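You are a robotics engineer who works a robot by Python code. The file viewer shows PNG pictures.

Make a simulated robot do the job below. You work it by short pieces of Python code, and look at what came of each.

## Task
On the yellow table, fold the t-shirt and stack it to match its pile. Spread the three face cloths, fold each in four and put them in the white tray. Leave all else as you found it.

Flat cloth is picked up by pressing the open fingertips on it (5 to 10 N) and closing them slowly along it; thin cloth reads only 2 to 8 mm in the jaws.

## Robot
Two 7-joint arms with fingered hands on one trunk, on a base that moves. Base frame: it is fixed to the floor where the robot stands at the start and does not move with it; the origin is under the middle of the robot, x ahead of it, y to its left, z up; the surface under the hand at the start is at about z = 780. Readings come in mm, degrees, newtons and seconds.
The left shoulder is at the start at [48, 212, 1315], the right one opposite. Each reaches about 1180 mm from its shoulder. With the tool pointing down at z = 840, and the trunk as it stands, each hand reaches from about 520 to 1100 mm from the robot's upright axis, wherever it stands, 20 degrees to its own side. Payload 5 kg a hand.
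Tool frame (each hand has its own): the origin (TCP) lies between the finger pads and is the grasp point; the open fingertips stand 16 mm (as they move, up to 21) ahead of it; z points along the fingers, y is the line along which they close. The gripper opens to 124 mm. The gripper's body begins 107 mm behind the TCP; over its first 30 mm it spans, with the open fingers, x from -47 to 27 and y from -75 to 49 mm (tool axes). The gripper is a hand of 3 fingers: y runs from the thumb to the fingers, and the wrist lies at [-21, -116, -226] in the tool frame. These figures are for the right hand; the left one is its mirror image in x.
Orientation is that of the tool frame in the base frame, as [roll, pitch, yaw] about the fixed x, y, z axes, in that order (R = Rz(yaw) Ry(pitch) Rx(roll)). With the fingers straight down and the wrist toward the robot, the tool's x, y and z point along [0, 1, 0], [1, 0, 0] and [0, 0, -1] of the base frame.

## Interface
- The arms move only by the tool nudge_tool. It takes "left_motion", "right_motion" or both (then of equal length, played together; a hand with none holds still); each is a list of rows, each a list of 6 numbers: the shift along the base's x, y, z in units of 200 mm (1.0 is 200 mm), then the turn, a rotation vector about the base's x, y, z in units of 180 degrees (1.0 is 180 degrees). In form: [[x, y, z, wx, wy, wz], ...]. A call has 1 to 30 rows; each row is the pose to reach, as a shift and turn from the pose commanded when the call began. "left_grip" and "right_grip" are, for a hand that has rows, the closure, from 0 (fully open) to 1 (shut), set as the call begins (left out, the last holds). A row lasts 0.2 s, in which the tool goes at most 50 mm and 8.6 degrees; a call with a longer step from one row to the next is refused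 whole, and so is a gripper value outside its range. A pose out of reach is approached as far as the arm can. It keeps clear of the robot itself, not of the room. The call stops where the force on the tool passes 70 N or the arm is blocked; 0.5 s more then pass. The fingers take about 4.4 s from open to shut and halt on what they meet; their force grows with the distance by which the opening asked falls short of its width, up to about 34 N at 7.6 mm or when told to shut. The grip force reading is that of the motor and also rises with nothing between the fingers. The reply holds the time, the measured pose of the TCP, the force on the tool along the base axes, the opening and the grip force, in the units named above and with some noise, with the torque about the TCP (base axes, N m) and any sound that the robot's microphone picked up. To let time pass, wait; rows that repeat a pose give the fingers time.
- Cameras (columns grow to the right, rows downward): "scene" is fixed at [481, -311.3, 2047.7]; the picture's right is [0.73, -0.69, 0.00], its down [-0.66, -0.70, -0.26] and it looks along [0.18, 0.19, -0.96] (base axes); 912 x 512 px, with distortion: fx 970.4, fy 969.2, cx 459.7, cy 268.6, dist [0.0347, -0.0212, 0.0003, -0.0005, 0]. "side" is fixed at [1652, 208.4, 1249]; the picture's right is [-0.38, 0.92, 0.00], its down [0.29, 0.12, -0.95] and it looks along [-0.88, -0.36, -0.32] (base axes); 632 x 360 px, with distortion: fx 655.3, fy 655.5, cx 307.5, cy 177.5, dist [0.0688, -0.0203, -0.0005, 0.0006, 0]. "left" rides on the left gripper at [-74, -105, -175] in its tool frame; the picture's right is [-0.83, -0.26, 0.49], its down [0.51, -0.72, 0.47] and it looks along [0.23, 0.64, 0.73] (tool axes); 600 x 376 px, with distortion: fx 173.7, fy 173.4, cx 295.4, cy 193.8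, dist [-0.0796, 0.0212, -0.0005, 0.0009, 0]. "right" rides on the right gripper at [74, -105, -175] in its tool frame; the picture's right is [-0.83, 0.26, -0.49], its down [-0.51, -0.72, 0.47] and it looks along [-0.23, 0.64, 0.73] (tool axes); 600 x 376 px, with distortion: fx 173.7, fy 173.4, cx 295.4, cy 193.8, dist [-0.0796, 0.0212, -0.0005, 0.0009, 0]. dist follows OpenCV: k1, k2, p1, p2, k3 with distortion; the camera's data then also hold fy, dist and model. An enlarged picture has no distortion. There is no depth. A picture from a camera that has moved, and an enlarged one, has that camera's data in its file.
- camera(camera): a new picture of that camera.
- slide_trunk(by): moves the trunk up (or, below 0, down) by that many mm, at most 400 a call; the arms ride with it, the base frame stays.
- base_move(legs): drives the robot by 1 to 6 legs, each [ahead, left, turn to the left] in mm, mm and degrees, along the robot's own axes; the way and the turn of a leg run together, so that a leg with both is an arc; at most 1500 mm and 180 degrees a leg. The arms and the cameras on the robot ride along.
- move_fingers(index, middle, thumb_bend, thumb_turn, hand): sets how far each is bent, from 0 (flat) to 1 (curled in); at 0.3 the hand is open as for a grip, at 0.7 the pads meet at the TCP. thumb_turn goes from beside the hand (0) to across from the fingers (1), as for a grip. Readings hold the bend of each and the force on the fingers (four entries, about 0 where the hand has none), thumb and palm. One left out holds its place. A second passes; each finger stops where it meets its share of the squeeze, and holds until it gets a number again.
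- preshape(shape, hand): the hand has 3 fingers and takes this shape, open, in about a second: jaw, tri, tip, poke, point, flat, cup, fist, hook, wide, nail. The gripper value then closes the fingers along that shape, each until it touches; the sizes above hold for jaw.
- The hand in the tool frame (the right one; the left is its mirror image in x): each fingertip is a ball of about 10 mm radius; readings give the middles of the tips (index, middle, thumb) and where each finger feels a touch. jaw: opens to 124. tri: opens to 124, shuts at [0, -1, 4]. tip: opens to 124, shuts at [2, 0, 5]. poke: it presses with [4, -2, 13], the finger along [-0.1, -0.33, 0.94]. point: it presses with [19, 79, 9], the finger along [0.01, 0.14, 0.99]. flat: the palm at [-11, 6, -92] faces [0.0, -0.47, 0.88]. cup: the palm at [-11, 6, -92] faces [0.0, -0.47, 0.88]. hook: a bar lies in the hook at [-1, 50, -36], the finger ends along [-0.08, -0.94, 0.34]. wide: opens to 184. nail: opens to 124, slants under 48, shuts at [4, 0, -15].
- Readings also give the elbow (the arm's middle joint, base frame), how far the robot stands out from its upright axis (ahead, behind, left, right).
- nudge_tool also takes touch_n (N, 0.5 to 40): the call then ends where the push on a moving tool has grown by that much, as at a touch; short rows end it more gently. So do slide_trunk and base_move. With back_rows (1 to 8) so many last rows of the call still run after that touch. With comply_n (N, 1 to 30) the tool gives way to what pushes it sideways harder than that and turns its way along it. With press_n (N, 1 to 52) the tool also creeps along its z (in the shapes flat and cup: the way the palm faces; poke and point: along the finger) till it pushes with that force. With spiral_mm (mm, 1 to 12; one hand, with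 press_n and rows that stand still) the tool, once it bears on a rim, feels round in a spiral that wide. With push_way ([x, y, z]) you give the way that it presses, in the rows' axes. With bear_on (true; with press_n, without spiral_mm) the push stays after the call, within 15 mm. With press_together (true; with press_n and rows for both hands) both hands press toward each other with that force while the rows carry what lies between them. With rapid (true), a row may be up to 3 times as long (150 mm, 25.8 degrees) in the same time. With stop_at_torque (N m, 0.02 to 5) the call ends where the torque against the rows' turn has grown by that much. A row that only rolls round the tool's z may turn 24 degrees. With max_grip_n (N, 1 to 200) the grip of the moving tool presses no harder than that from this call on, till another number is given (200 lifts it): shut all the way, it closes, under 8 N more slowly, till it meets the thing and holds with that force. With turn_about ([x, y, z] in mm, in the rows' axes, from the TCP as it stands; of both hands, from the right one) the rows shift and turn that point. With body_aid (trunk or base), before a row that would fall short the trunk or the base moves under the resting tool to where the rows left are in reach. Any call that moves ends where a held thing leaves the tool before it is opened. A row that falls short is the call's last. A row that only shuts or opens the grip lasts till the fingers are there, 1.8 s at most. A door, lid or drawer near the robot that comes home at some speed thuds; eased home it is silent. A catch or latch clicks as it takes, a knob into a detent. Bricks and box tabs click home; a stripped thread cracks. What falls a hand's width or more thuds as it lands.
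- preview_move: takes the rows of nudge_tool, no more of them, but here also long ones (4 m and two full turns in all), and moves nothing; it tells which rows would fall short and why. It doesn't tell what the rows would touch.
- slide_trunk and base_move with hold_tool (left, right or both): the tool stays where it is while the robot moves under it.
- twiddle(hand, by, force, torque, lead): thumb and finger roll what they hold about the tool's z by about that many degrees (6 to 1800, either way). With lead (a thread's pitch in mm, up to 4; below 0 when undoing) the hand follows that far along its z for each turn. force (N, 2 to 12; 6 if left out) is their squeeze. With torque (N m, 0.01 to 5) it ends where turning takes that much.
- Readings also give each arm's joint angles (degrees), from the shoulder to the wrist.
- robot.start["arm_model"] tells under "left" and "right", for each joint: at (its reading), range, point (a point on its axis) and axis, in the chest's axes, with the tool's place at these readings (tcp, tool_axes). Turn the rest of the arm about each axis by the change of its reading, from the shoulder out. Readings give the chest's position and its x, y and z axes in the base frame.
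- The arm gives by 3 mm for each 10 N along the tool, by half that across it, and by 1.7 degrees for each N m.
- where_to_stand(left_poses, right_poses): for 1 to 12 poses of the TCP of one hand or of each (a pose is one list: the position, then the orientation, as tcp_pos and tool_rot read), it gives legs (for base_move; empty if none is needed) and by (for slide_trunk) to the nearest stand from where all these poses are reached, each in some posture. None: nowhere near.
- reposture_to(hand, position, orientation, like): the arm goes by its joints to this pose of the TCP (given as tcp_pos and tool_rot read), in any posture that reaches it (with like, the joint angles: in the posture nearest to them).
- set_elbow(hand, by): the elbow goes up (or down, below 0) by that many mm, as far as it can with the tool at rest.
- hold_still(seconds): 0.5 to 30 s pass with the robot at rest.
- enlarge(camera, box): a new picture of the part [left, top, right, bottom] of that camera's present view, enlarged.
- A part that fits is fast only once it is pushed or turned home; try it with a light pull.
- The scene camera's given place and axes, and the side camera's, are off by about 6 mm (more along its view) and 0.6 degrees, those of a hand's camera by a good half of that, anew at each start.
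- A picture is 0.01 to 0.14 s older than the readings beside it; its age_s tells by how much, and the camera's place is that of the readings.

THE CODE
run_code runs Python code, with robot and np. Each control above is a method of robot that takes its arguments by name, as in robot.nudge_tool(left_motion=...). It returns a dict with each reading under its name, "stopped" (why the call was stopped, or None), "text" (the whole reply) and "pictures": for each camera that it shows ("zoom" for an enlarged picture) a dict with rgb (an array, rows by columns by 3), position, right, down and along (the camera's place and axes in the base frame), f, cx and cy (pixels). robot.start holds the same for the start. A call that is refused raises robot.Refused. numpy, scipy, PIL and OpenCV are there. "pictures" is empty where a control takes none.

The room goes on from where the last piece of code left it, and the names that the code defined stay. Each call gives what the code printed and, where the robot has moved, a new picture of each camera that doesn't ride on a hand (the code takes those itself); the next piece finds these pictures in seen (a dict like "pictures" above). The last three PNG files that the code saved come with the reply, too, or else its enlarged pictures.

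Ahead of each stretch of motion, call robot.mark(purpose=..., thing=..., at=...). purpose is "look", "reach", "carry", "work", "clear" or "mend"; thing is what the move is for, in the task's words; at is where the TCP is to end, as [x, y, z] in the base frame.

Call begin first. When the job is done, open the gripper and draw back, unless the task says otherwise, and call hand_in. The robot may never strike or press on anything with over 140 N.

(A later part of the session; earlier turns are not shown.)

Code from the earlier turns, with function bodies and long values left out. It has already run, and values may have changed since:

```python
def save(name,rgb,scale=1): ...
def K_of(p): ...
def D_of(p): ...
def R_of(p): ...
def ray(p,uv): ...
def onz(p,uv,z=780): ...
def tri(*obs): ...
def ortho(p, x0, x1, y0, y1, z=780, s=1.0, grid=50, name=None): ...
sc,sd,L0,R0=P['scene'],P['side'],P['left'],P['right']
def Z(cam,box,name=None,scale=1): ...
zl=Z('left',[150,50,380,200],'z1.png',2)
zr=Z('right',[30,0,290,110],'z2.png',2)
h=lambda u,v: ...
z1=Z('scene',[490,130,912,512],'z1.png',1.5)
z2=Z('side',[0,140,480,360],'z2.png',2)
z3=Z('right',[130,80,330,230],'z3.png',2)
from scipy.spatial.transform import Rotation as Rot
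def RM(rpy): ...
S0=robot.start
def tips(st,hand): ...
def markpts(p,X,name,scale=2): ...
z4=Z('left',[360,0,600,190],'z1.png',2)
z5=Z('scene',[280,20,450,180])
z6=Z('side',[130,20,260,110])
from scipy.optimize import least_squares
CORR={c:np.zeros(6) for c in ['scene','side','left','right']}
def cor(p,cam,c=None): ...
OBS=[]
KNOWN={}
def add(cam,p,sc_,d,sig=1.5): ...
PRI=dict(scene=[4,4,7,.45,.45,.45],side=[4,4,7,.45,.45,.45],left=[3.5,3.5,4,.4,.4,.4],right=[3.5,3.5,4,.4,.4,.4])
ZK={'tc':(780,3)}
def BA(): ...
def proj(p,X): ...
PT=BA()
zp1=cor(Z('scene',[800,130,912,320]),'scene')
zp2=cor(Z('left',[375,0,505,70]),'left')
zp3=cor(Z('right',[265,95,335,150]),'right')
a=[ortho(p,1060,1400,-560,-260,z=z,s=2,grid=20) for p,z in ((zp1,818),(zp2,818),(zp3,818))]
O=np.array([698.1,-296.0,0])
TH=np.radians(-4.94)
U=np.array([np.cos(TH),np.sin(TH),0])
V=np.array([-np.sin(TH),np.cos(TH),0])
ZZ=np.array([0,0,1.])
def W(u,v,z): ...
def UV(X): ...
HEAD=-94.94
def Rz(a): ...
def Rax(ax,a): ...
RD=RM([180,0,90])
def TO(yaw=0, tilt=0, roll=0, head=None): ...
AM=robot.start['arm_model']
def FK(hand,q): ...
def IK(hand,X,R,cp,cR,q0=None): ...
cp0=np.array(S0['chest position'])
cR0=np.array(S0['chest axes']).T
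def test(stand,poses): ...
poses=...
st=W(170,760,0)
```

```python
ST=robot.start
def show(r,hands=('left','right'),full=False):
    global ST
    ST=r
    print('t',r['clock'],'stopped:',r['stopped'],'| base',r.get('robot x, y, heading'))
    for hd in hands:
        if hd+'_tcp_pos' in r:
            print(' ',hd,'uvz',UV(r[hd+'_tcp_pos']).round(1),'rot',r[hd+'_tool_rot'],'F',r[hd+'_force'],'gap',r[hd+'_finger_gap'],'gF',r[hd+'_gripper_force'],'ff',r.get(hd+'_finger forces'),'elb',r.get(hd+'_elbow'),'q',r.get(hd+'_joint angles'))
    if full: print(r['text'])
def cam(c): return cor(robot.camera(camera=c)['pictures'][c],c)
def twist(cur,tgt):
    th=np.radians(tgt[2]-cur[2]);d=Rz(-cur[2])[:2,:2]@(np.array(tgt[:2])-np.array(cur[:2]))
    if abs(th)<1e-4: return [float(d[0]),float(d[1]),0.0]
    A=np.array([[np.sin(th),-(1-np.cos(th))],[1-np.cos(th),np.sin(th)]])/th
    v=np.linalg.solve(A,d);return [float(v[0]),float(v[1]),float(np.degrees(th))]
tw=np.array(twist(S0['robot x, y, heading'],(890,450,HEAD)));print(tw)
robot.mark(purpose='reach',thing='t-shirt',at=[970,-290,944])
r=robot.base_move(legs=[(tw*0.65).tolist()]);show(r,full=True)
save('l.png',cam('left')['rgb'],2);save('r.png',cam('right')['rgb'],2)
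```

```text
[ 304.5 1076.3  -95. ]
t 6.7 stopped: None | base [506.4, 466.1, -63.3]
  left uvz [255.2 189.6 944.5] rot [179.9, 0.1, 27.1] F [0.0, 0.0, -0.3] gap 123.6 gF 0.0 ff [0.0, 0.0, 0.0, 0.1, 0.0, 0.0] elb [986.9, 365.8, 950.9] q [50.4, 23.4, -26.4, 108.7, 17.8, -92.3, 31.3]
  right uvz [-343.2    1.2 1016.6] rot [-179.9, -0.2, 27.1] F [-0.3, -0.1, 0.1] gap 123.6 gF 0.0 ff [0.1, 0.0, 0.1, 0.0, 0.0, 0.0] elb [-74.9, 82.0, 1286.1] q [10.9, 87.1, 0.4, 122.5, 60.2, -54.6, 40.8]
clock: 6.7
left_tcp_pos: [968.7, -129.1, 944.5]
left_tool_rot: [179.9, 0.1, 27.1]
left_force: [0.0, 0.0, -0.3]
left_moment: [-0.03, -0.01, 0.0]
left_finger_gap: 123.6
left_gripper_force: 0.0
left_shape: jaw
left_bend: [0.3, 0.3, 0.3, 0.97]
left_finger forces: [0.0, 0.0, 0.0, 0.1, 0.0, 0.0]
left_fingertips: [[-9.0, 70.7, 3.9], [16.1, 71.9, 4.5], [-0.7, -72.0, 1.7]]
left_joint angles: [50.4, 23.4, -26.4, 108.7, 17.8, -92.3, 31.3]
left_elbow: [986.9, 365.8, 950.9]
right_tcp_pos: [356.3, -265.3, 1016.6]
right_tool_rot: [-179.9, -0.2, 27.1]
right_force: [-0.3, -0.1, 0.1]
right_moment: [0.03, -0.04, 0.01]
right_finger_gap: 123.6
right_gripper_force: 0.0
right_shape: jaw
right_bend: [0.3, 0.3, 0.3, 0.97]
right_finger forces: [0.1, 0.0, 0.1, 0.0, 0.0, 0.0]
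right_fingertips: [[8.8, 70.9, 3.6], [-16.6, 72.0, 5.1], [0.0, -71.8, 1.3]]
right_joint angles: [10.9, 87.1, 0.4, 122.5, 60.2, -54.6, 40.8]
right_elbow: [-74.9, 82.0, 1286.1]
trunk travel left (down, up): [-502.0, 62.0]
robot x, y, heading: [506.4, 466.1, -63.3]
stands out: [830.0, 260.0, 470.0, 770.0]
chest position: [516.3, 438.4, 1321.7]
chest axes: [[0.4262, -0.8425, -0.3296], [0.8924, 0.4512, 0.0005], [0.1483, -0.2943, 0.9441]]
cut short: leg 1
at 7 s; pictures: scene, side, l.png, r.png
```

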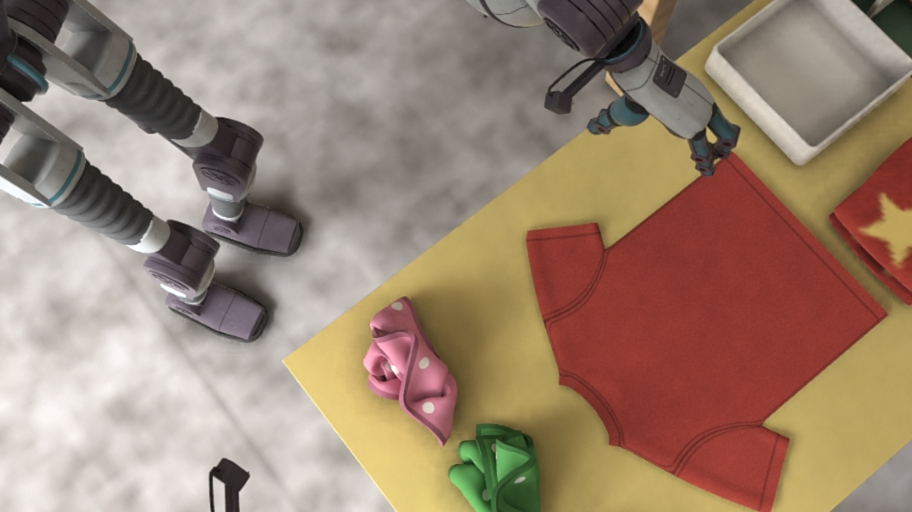

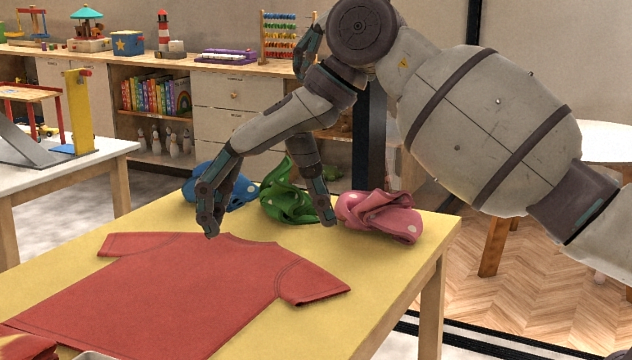

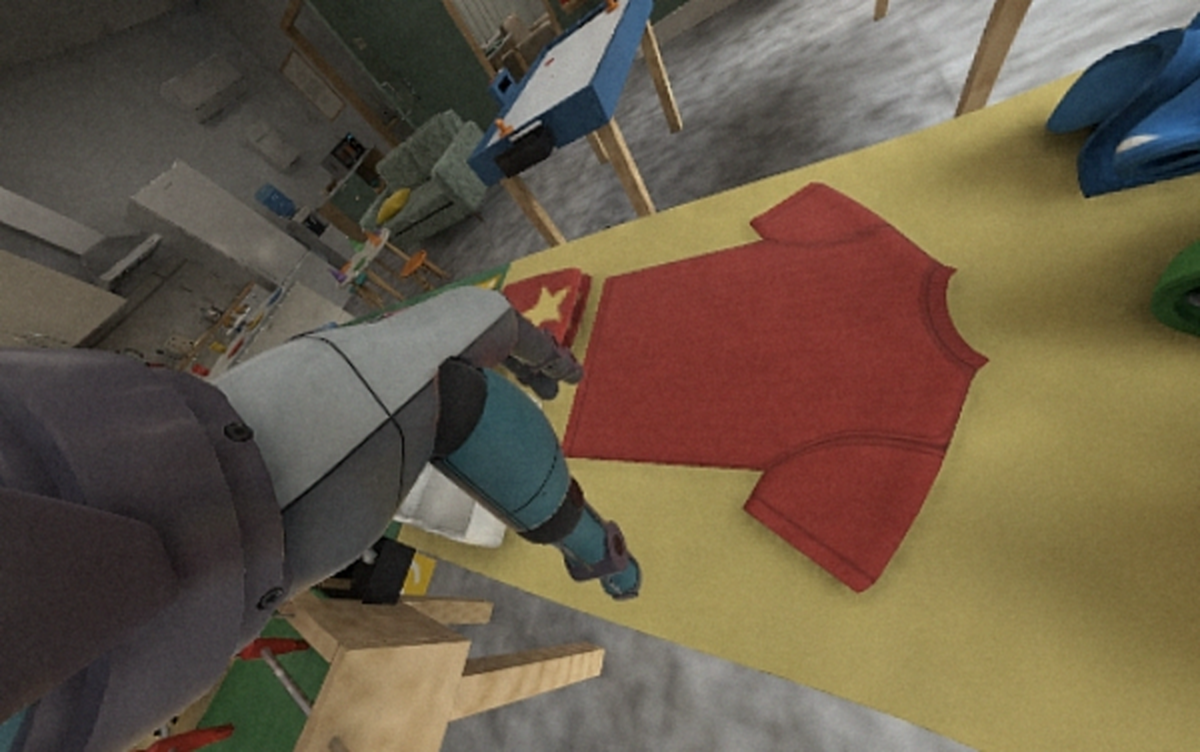

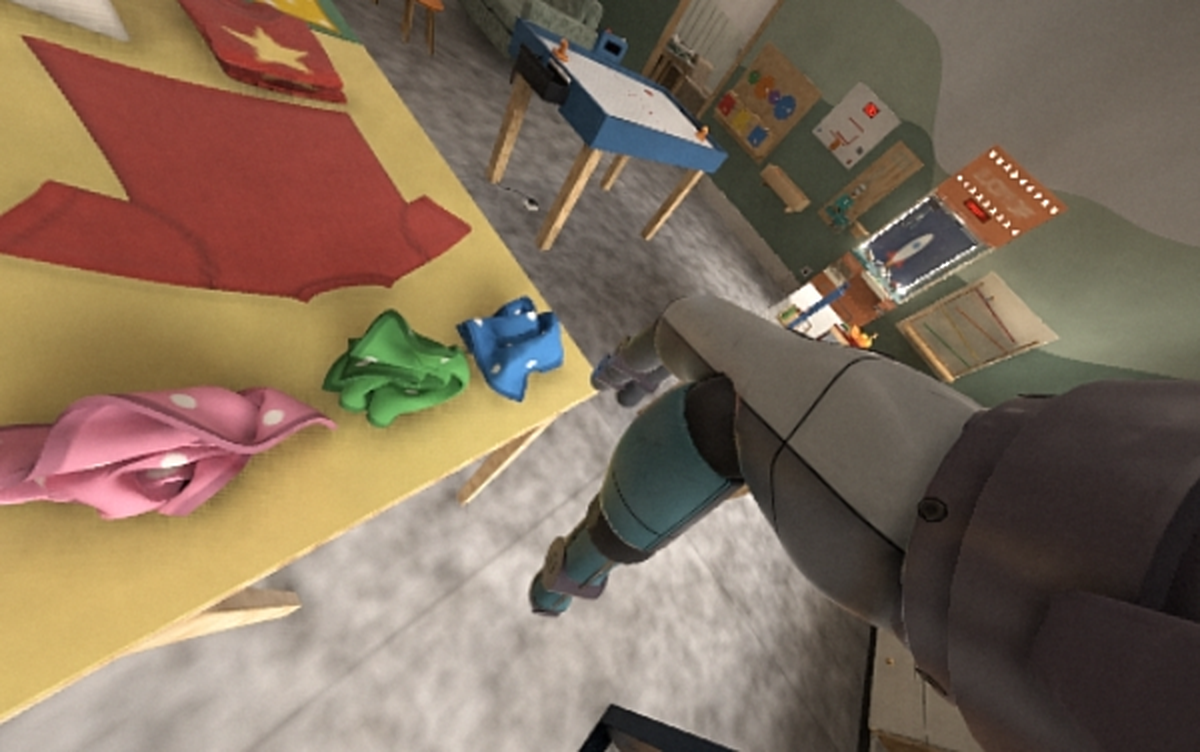

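```python
def Zc(c,box,name=None,scale=1): return cor(Z(c,box,name,scale),c)
za=Z('left',[270,80,510,305]);markpts(cor(za,'left'),[PT[k] for k in 'sLt sLb aL hL hR aR sRb sRt nL nR shL shR'.split()],'z1.png',2)
zb=Z('side',[170,150,370,260]);markpts(cor(zb,'side'),tips(ST,'left'),'z2.png',2)
zc=Z('scene',[560,70,760,190]);markpts(cor(zc,'scene'),tips(ST,'left'),'z3.png',1.5)
S1=ST
robot.mark(purpose='reach',thing='t-shirt',at=[970,-290,944])
r=robot.base_move(legs=[twist(ST['robot x, y, heading'],(890,450,HEAD))]);show(r);print(r['text'][-200:])
```

```text
t 11.1 stopped: None | base [893.0, 454.7, -94.4]
  left uvz [288.8  23.4 944.2] rot [179.9, 0.1, -4.1] F [0.2, 0.1, -0.3] gap 123.6 gF 0.0 ff [0.0, 0.0, 0.0, 0.1, 0.0, 0.1] elb [1260.0, 117.0, 951.1] q [50.4, 23.4, -26.4, 108.7, 17.8, -92.3, 31.3]
  right uvz [-320.6  172.3 1016.9] rot [-179.9, -0.2, -4.2] F [0.0, 0.0, 0.0] gap 123.6 gF 0.0 ff [0.0, 0.0, 0.0, 0.1, 0.0, 0.0] elb [203.8, 424.2, 1286.1] q [10.9, 87.1, 0.4, 122.5, 60.2, -54.6, 40.8]
 [893.0, 454.7, -94.4]
stands out: [830.0, 260.0, 480.0, 770.0]
chest position: [895.5, 422.2, 1321.8]
chest axes: [[-0.0723, -0.9413, -0.3297], [0.9971, -0.0765, -0.0003], [-0.0249, -0.3287, 0.9441]]
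at 11 s; pictures: scene, side, z1.png, z2.png, z3.png
```

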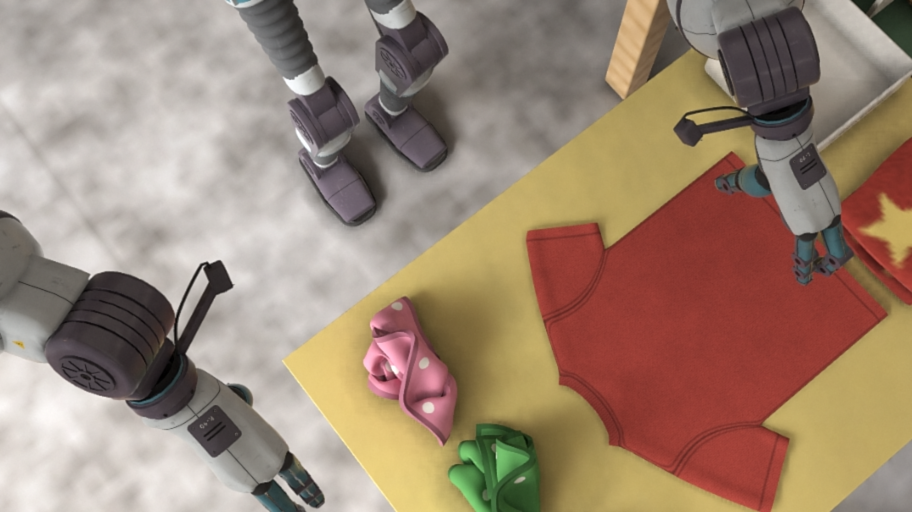

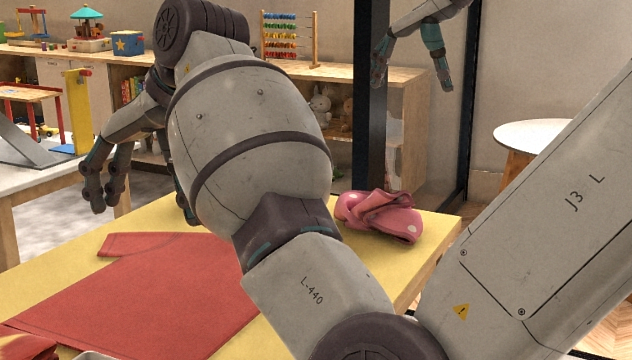

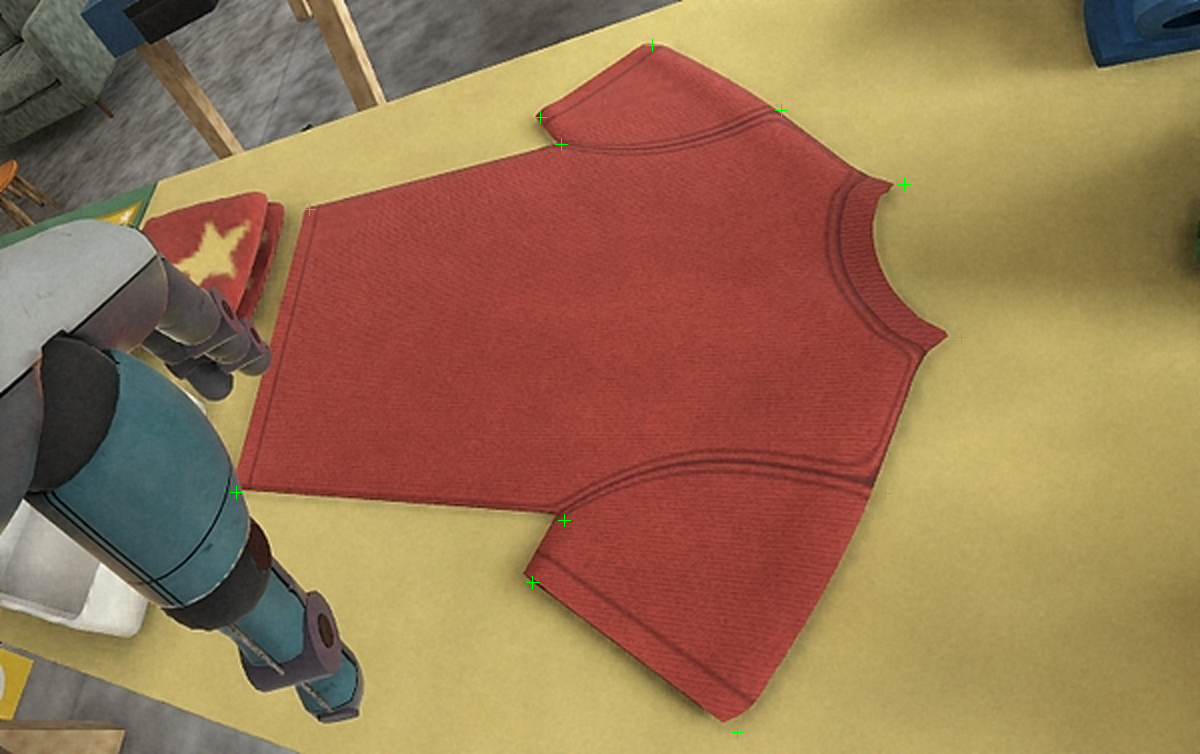

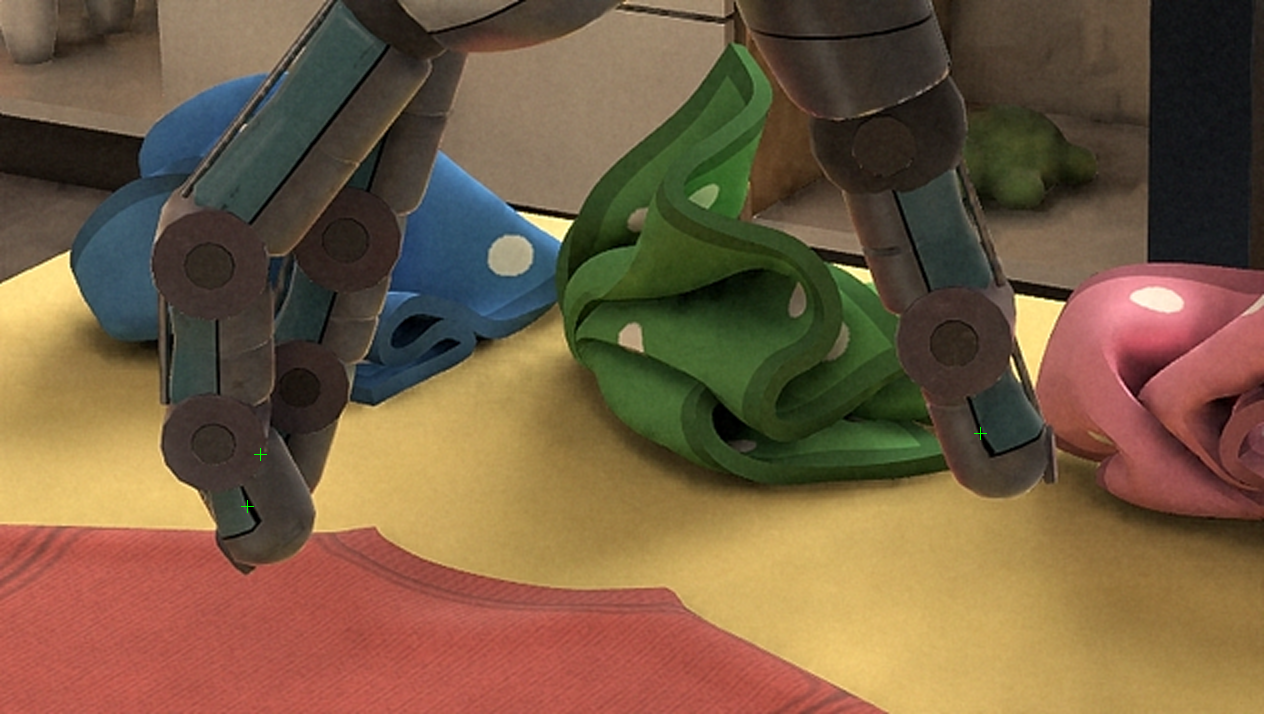

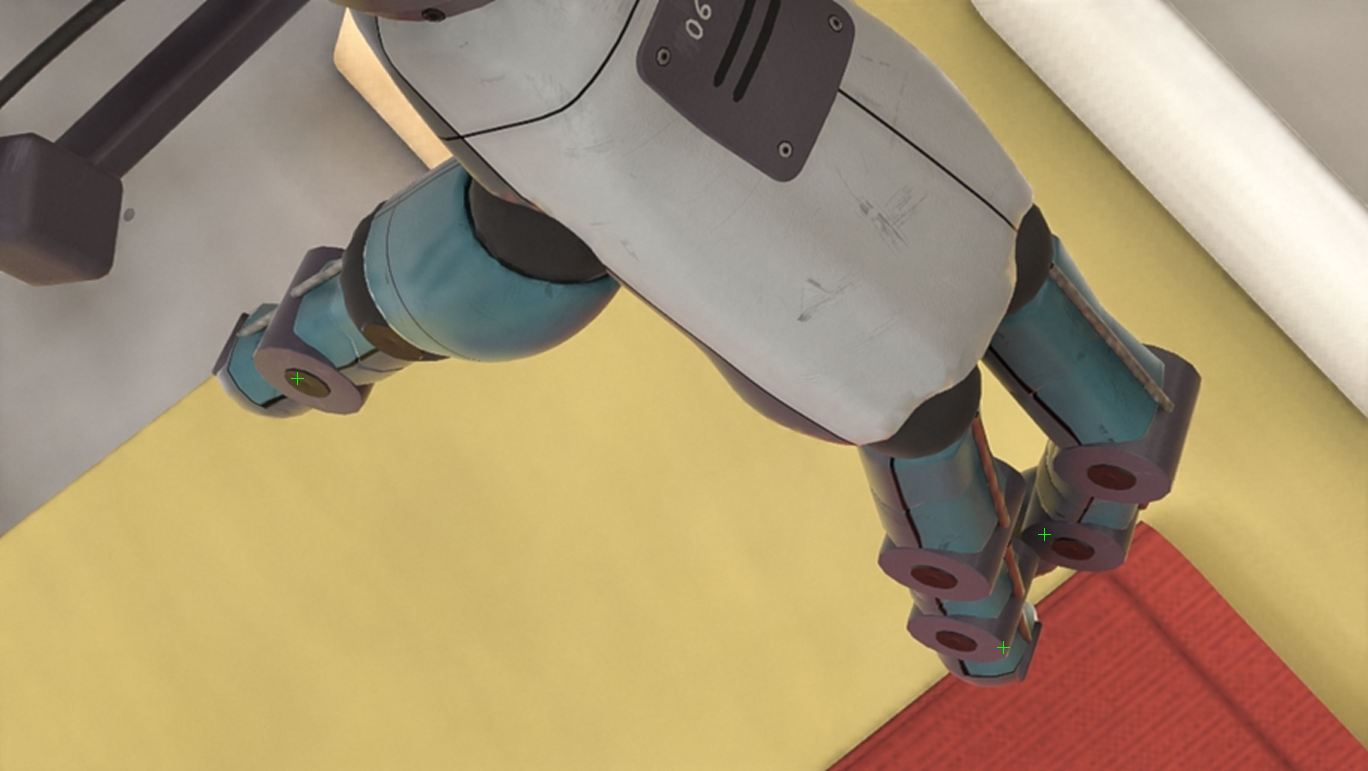

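```python
add('left',za,2,dict(sLt=(723,721),sLb=(524,574),aL=(557,513),hL=(238,488),hR=(305,208),aR=(558,145),sRb=(535,118),sRt=(650,43),nL=(948,335),nR=(893,184),shL=(869,494),shR=(776,110)))
add('side',zb,2,dict(l1t=(998,447),l1m=(266,513)),2)
add('scene',zc,1.5,dict(l1t=(270,368),l1i=(987,637)),4)
for k,X in zip(['l1i','l1m','l1t'],tips(S1,'left')): KNOWN[k]=(X,3)
PT=BA()
for k,v in PT.items(): print(k,UV(v))
pl=cam('left');pr=cam('right')
markpts(pl,np.vstack([[PT[k] for k in 'sLt sLb aL hL hR aR sRb sRt nL nR shL shR'.split()],tips(ST,'left')]),'l.png',2)
markpts(pr,np.vstack([[PT[k] for k in 'sLt sLb aL hL hR aR sRb sRt nL nR shL shR'.split()],tips(ST,'right')]),'r.png',2)
```

```text
scene [-0.74, -0.66, -1.84, -0.37, 0.39, -0.48]
side [-0.13, -1.96, 0.1, -0.08, 0.16, -0.77]
left [3.87, 0.58, -6.94, 0.08, -0.08, -0.42]
right [3.54, -6.05, 2.1, -0.02, -0.78, -0.19]
rms 0.5167635758043372
aL [169.2 147.8 784. ]
aR [ 169.1 -156.2  782.7]
f1 [642.9 435.5 813.8]
f2 [546.8 535.3 780. ]
f3 [642.8 534.2 780.7]
f4 [1245.7  437.5  808.9]
hL [400.5 145.5 784.1]
hR [ 400.5 -153.5  785. ]
l0i [ 75.1 441.5 939.7]
l0t [-68.  436.4 941.4]
l1i [285.1 124.7 940.7]
l1m [306.3 138.3 940. ]
l1t [216.2 251.5 940.5]
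nL [  0.5  46.1 784.6]
nR [  0.5 -53.5 784. ]
r0i [ -27.8 -159.4 1013. ]
r0m [ -24.2 -184.9 1011.2]
r0t [-168.9 -181.5 1015.4]
sLb [185.1 184.  787.3]
sLt [104.1 234.1 784.8]
sRb [ 184.1 -190.4  787.6]
sRt [ 102.6 -241.1  786. ]
shL [ 40.6 125.4 786. ]
shR [  39.9 -132.8  785.1]
t1 [455.2 263.3 843.2]
t2 [649.9 263.7 841.2]
tc [-262.6  301.6  779.9]
at 11 s; pictures: l.png, r.png
```

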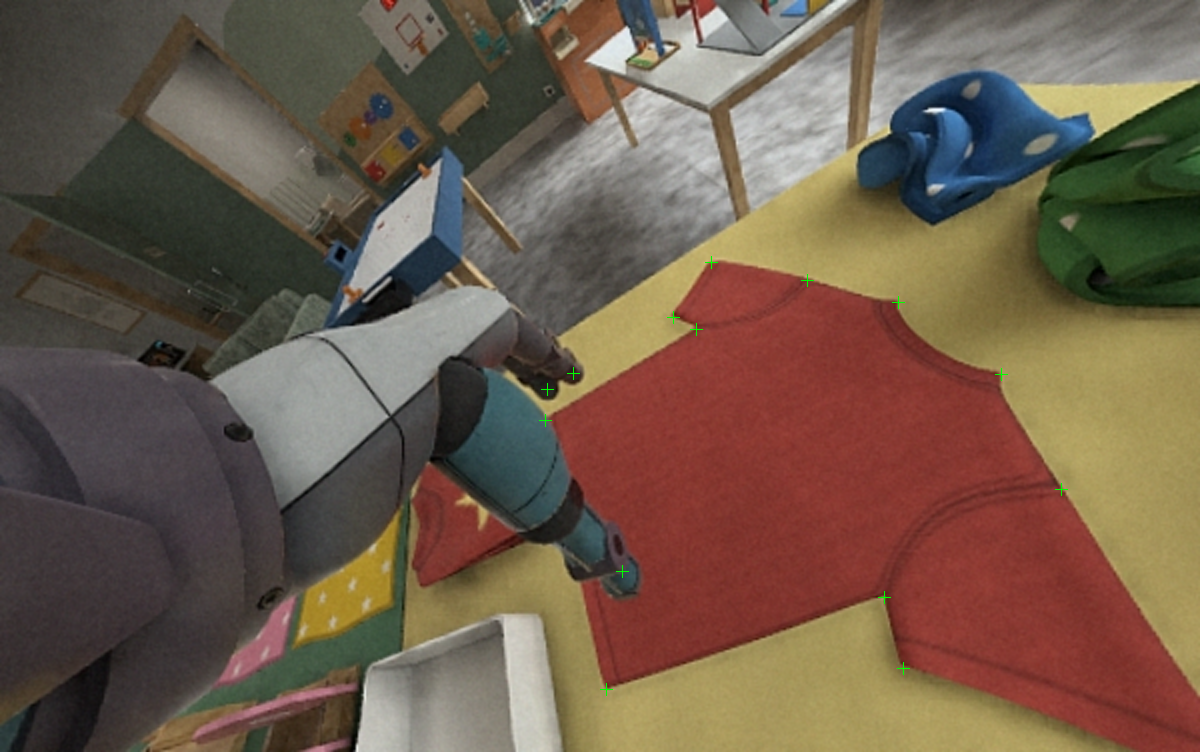

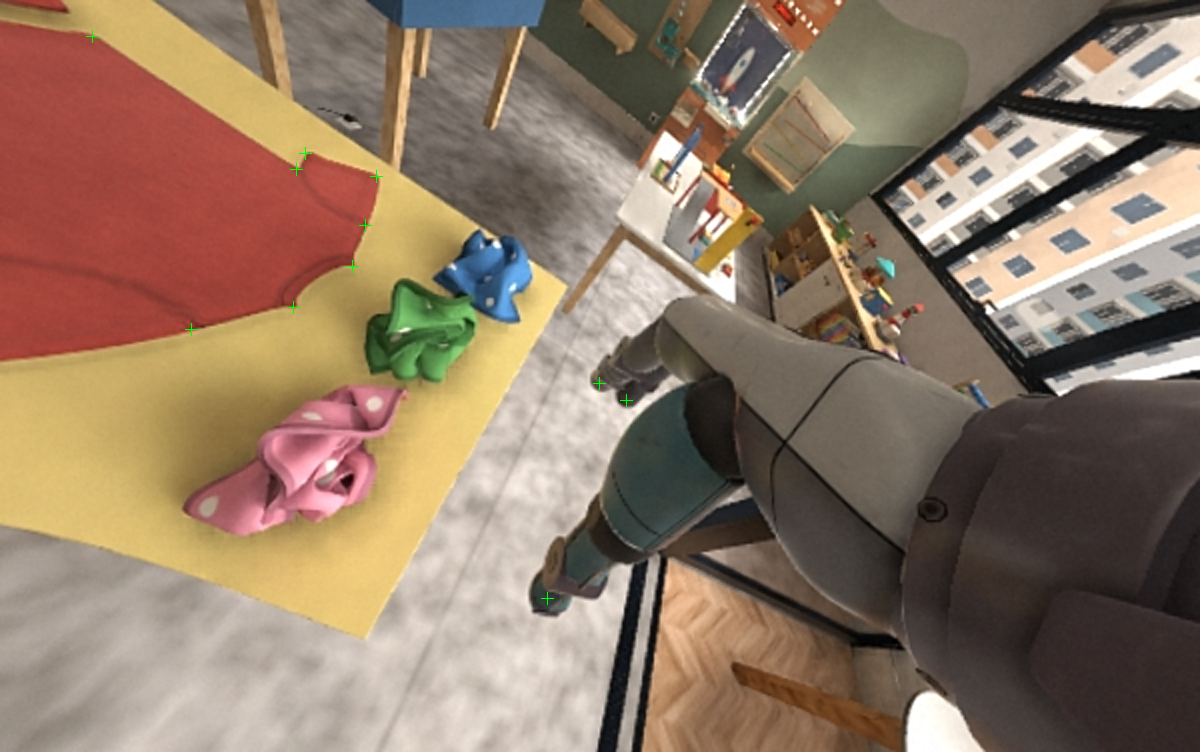

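```python
O=O-3.6*V
from scipy.spatial.transform import Slerp
from scipy.interpolate import PchipInterpolator, CubicSpline
def pose(hd,st=None):
    st=st or ST
    return np.array(st[hd+'_tcp_pos'],float),RM(st[hd+'_tool_rot'])
def rpy(R): return Rot.from_matrix(R).as_euler('xyz',degrees=True).tolist()
def chest(st=None):
    st=st or ST
    return np.array(st['chest position']),np.array(st['chest axes']).T
def IKe(hand,X,R,ez=None,q0=None):
    cp,cR=chest();m=AM[hand];lo,hi=np.array(m['range']).T
    q0=np.array(ST[hand+'_joint angles'] if q0 is None else q0,float)
    Xc=cR.T@(X-cp);Rc=cR.T@R;mid=(lo+hi)/2;hf=(hi-lo)/2
    def f(q):
        x,r,pts=FK(hand,q);e=cp+cR@pts[3]
        return np.r_[x-Xc,200*Rot.from_matrix(r@Rc.T).as_rotvec(),0.01*(q-q0),1.0*((q-mid)/hf)**7,0 if ez is None else 0.05*(e[2]-ez)]
    s=least_squares(f,np.clip(q0,lo+1,hi-1),bounds=(lo,hi))
    x,r,pts=FK(hand,s.x)
    return s.x,np.linalg.norm(f(s.x)[:6]),cp+pts@cR.T
def plan(wps,vmax=32,wmax=6.5,n=None,hold=0,ease=True,start=None):
    # wps: {hand:[(X,R),...]} same count per hand; smooth spline through them
    S={}
    for hd,w in wps.items():
        X0,R0_=start[hd] if start else pose(hd)
        Xs=np.array([X0]+[x for x,_ in w]);Rs=[R0_]+[r for _,r in w]
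        rv=np.array([Rot.from_matrix(r@R0_.T).as_rotvec(degrees=True) for r in Rs])
        S[hd]=(Xs-X0,rv)
    seg=np.max([np.maximum(np.linalg.norm(np.diff(a,axis=0),axis=1)/vmax,np.linalg.norm(np.diff(b,axis=0),axis=1)/wmax) for a,b in S.values()],axis=0)
    seg=np.maximum(seg,1e-3);t=np.r_[0,np.cumsum(seg)]
    N=n or max(2,int(np.ceil(t[-1]+(2 if ease else 0))))
    while True:
        if ease and N>3:
            w=np.minimum(1,np.minimum(np.arange(1,N+1),np.arange(N,0,-1))/2.6)
        else: w=np.ones(N)
        s=np.cumsum(w)/w.sum()*t[-1];out={};ok=True
        for hd,(a,b) in S.items():
            x=PchipInterpolator(t,a)(s);r=PchipInterpolator(t,b)(s)
            RR=Rot.from_rotvec(np.vstack([[0,0,0],r]),degrees=True)
            dr=np.degrees((RR[1:]*RR[:-1].inv()).magnitude()).max();dx=np.linalg.norm(np.diff(np.vstack([[0,0,0],x]),axis=0),axis=1).max()
            if dr>max(8.4,wmax*1.3) or dx>max(49,vmax*1.3): ok=False
            rows=np.c_[x/200,r/180].tolist();out[hd]=rows+[rows[-1]]*hold
        if ok: return out
        N+=1
def go(wps,grip=None,vmax=32,wmax=6.5,n=None,hold=0,ease=True,quiet=False,**kw):
    rows=plan(wps,vmax,wmax,n,hold,ease);N=len(next(iter(rows.values())))
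    assert N<=30,N
    a={hd+'_motion':r for hd,r in rows.items()}
    for hd,g in (grip or {}).items(): a[hd+'_grip']=float(g)
    r=robot.nudge_tool(**a,**kw);show(r,list(wps) if not quiet else [])
    tail=r['text'].split('chest axes')[-1].split('\n',1)
    if len(tail)>1 and tail[1].strip(): print('  >>',tail[1].strip())
    return r
def prev(wps,vmax=32,wmax=6.5):
    rows=plan(wps,vmax,wmax);print(len(next(iter(rows.values()))),'rows:',robot.preview_move(**{hd+'_motion':r for hd,r in rows.items()})['text'])
def G(gap): return float(np.clip(1-gap/123.6,0,1))
for nme,X,R in [('far hem',W(372,-132,860),TO()),('far end',W(372,-40,810),TO(0,30)),('near',W(372,132,797),TO()),('near end',W(372,40,810),TO(0,-25))]:
    for ez in (1050,1150,1250):
        q,e,p=IKe('left',X,R,ez);print(nme,ez,round(e,1),q.round(0),UV(p[3]).round(0),UV(p[5]).round(0))
prev({'left':[(W(372,-132,830),TO())],'right':[(W(112,-212,830),TO())]})
```

```text
far hem 1050 0.0 [ 67.  30. -45.  75.  33. -65.  30.] [ 570.  388. 1049.] [ 393.  -16. 1085.]
far hem 1150 0.0 [ 83.  38. -75.  75.  46. -54.  45.] [ 618.  360. 1149.] [ 393.  -16. 1085.]
far hem 1250 0.0 [ 101.   38. -105.   75.   56.  -43.   58.] [ 618.  329. 1248.] [ 393.  -16. 1085.]
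far end 1050 0.0 [ 57.  47. -64.  98. -13. -45.  82.] [ 678.  497. 1049.] [393. 173. 947.]
far end 1150 0.0 [ 80.  50. -97.  98. -15. -49. 104.] [ 692.  431. 1148.] [393. 173. 947.]
far end 1250 0.0 [ 102.   44. -128.   98.  -14.  -53.  126.] [ 660.  362. 1247.] [393. 173. 947.]
near 1050 0.0 [ 47.  53. -52. 115.  23. -66.  56.] [ 711.  556. 1049.] [ 393.  248. 1022.]
near 1150 0.0 [ 72.  58. -83. 115.  25. -60.  73.] [ 738.  497. 1149.] [ 393.  248. 1022.]
near 1250 0.0 [  99.   56. -117.  115.   24.  -53.   90.] [ 726.  434. 1248.] [ 393.  248. 1022.]
near end 1050 0.0 [ 64.  38. -51.  87.  48. -85.  35.] [ 621.  429. 1049.] [ 393.   50. 1063.]
near end 1150 0.0 [ 81.  44. -79.  87.  62. -72.  44.] [ 658.  395. 1149.] [ 393.   50. 1063.]
near end 1250 0.0 [ 101.   43. -108.   87.   74.  -58.   50.] [ 654.  357. 1248.] [ 393.   50. 1063.]
22 rows: every row is in reach
left fingertips at the last pose, as now bent (base frame): [[1042.0, -533.0, 826.0], [1067.0, -535.0, 825.0], [1063.0, -391.0, 828.0]]
right fingertips at the last pose, as now bent (base frame): [[794.0, -592.0, 826.0], [769.0, -591.0, 825.0], [797.0, -449.0, 828.0]]
at 11 s; pictures: scene, side
```

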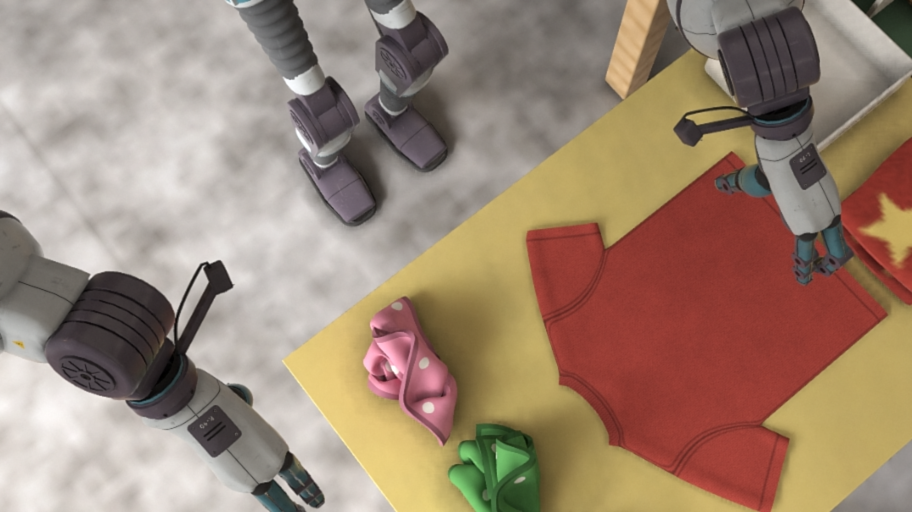

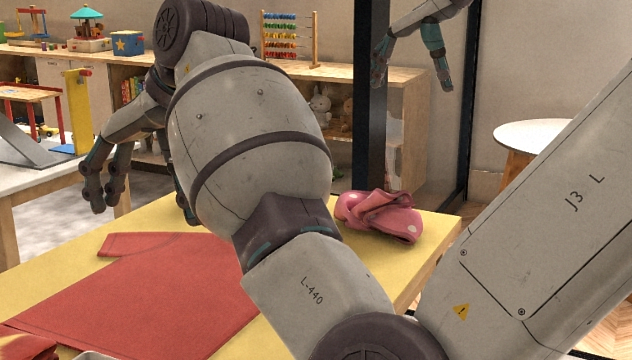

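```python
Xl=W(372,-125,880);q,e,p=IKe('left',Xl,TO(),1220)
robot.mark(purpose='reach',thing='t-shirt, far hem corner and sleeve',at=W(372,-132,822).tolist())
r=robot.reposture_to(hand='left',position=Xl.tolist(),orientation=rpy(TO()),like=q.tolist());show(r)
r=go({'left':[(W(372,-128,865),TO()),(W(372,-132,822),TO())],'right':[(W(20,-130,935),TO()),(W(112,-212,822),TO())]},grip={'left':G(40),'right':G(45)})
print(r['left_fingertips'],r['right_fingertips'],r['left_bend'],r['chest position'])
pl=cam('left');pr=cam('right')
markpts(pl,np.vstack([[PT[k] for k in 'sLt sLb aL hL hR aR sRb sRt nL nR shL shR'.split()],tips(ST,'left')]),'l.png',2)
markpts(pr,np.vstack([[PT[k] for k in 'sLt sLb aL hL hR aR sRb sRt nL nR shL shR'.split()],tips(ST,'right')]),'r.png',2)
```

```text
t 14.5 stopped: None | base [893.0, 454.6, -94.4]
  left uvz [ 372.2 -125.3  880.6] rot [-180.0, 0.1, -4.9] F [-0.1, -0.2, 0.1] gap 123.6 gF 0.0 ff [0.0, 0.1, 0.1, 0.1, 0.1, 0.1] elb [1357.1, -11.1, 1226.0] q [96.4, 40.3, -95.1, 78.2, 52.8, -48.6, 53.7]
  right uvz [-320.9  175.7 1016.8] rot [-179.9, -0.2, -4.2] F [-0.2, -0.2, 0.2] gap 123.6 gF 0.1 ff [0.0, 0.0, 0.0, 0.0, 0.1, 0.0] elb [203.8, 424.2, 1286.1] q [10.6, 87.1, 0.7, 122.5, 60.2, -54.7, 40.7]
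t 19.4 stopped: None | base [893.0, 454.6, -94.4]
  left uvz [ 371.3 -131.7  821.1] rot [-179.9, 0.0, -4.9] F [-0.3, 0.2, -0.2] gap 41.2 gF 0.0 ff [0.0, 0.1, 0.1, 0.0, 0.0, 0.0] elb [1337.0, -13.9, 1193.9] q [92.0, 37.5, -95.0, 72.6, 50.4, -44.5, 53.8]
  right uvz [ 112.6 -211.8  822.3] rot [179.9, -0.1, -4.7] F [-0.1, -0.1, 0.6] gap 46.0 gF 0.2 ff [0.1, 0.1, 0.1, 0.1, 0.0, 0.0] elb [625.9, 11.9, 1069.1] q [75.3, 6.2, -46.9, 47.8, 21.0, -58.6, 33.5]
[[-7.9, 30.4, 4.6], [15.6, 30.2, 5.3], [0.2, -30.5, 2.8]] [[8.8, 31.7, 4.3], [-15.1, 31.7, 4.8], [-0.5, -34.2, 3.3]] [0.57, 0.57, 0.57, 1.0] [895.3, 422.2, 1322.2]
at 19 s; pictures: scene, side, l.png, r.png
```

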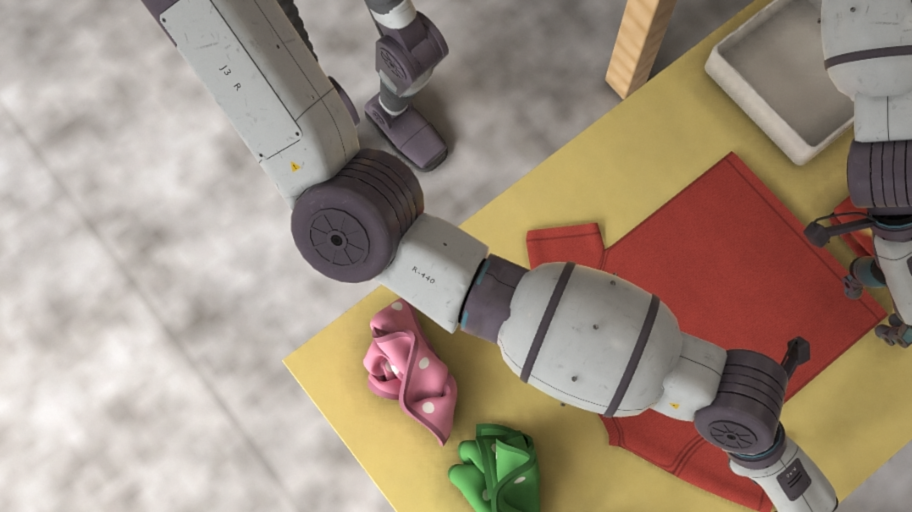

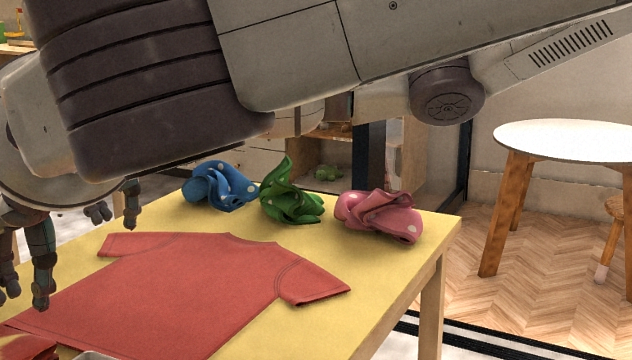

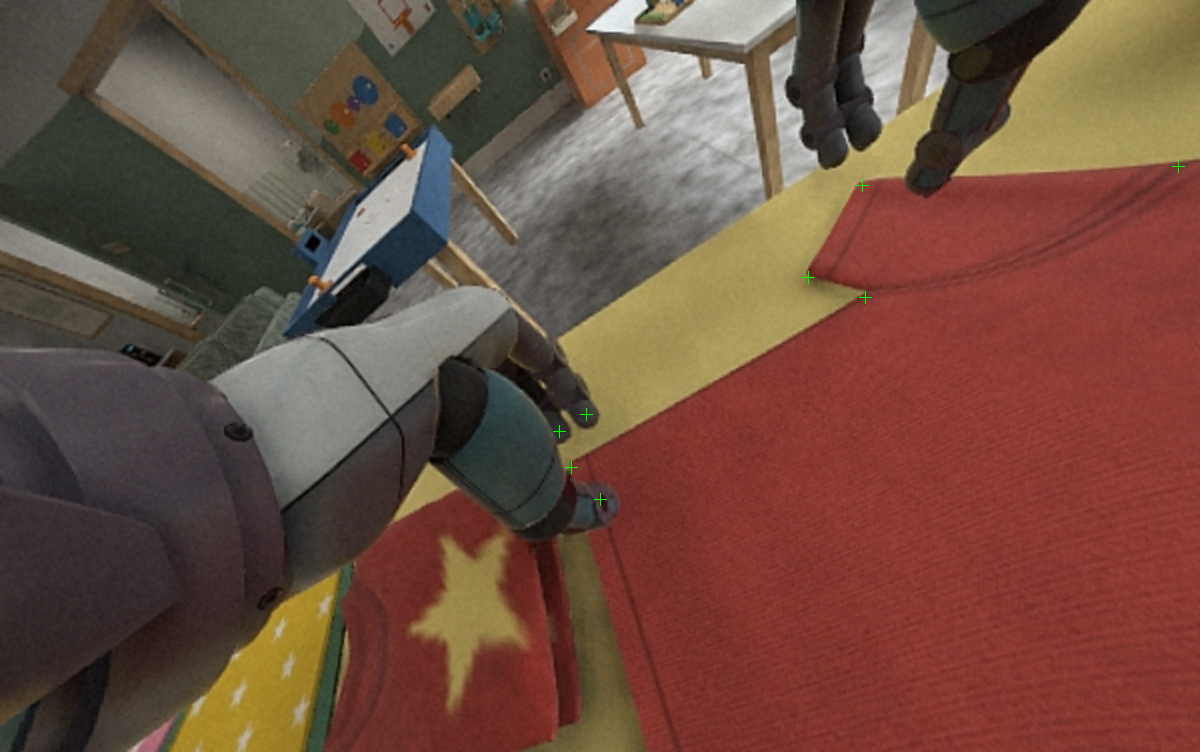

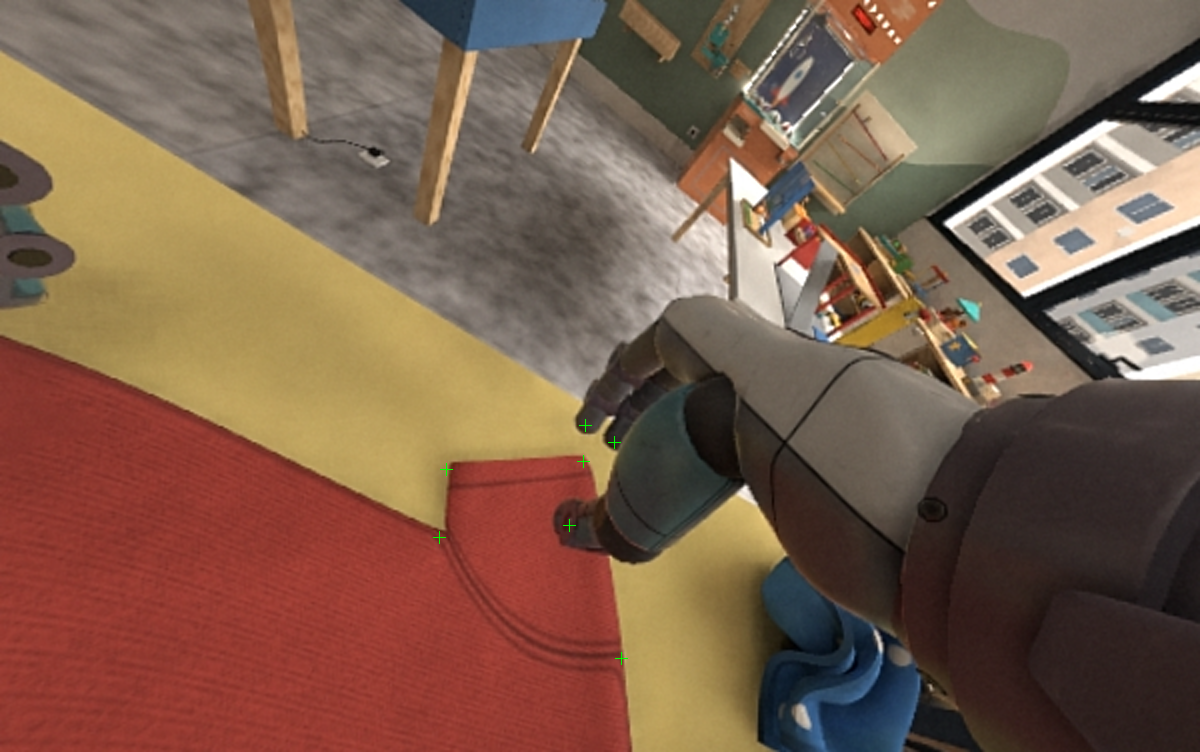

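```python
robot.mark(purpose='reach',thing='t-shirt, far hem corner and sleeve',at=W(372,-134,797).tolist())
r=go({'left':[(W(372,-134,807),TO())],'right':[(W(112,-214,807),TO())]},n=3,hold=6,press_n=7)
print(r['text'])
def both(name='h.png',boxl=(200,140,400,320),boxr=(200,150,400,330),scale=1.5):
    global zl_,zr_
    zl_=Zc('left',boxl);zr_=Zc('right',boxr)
    save(name,np.vstack([zl_['rgb'],zr_['rgb']]),scale)
both()
```

```text
t 21.7 stopped: None | base [893.0, 454.6, -94.4]
  left uvz [ 372.3 -133.   799.2] rot [-179.7, 0.0, -4.8] F [0.1, -0.5, 6.7] gap 40.8 gF 0.0 ff [0.2, 0.0, 0.0, 0.1, 0.0, 0.0] elb [1328.1, -15.0, 1181.0] q [90.3, 36.2, -94.6, 69.8, 50.2, -43.0, 53.0]
  right uvz [ 111.6 -213.5  798.1] rot [-179.6, 0.3, -5.2] F [-1.1, -0.4, 7.4] gap 44.8 gF 0.1 ff [0.1, 0.0, 0.1, 0.0, 0.0, 0.0] elb [640.1, 9.9, 1070.0] q [75.4, 4.4, -46.9, 42.8, 20.4, -55.7, 33.0]
clock: 21.7
left_tcp_pos: [1057.3, -464.2, 799.2]
left_tool_rot: [-179.7, 0.0, -4.8]
left_force: [0.1, -0.5, 6.7]
left_mean force: [0.02, -0.22, 7.18]
left_moment: [0.23, -0.01, -0.01]
left_finger_gap: 40.8
left_gripper_force: 0.0
left_shape: jaw
left_bend: [0.57, 0.57, 0.57, 1.0]
left_finger forces: [0.2, 0.0, 0.0, 0.1, 0.0, 0.0]
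left_fingertips: [[-7.9, 30.4, 4.6], [15.6, 30.2, 5.3], [0.2, -30.4, 3.3]]
left_joint angles: [90.3, 36.2, -94.6, 69.8, 50.2, -43.0, 53.0]
left_elbow: [1328.1, -15.0, 1181.0]
right_tcp_pos: [790.6, -521.9, 798.1]
right_tool_rot: [-179.6, 0.3, -5.2]
right_force: [-1.1, -0.4, 7.4]
right_mean force: [-0.79, -0.29, 6.27]
right_moment: [0.28, 0.0, 0.04]
right_finger_gap: 44.8
right_gripper_force: 0.1
right_shape: jaw
right_bend: [0.56, 0.55, 0.56, 1.0]
right_finger forces: [0.1, 0.0, 0.1, 0.0, 0.0, 0.0]
right_fingertips: [[8.8, 31.7, 4.3], [-15.1, 31.7, 4.8], [-0.4, -33.1, 3.9]]
right_joint angles: [75.4, 4.4, -46.9, 42.8, 20.4, -55.7, 33.0]
right_elbow: [640.1, 9.9, 1070.0]
left joints allow a turn about the tool's z of: [20.0, -100.0]
right joints allow a turn about the tool's z of: [40.0, -40.0]
trunk travel left (down, up): [-502.0, 62.0]
robot x, y, heading: [893.0, 454.6, -94.4]
stands out: [1060.0, 260.0, 550.0, 320.0]
chest position: [894.9, 423.9, 1322.0]
chest axes: [[-0.0723, -0.942, -0.3277], [0.9971, -0.0766, 0.0002], [-0.0253, -0.3267, 0.9448]]
at 22 s; pictures: scene, side, h.png
```

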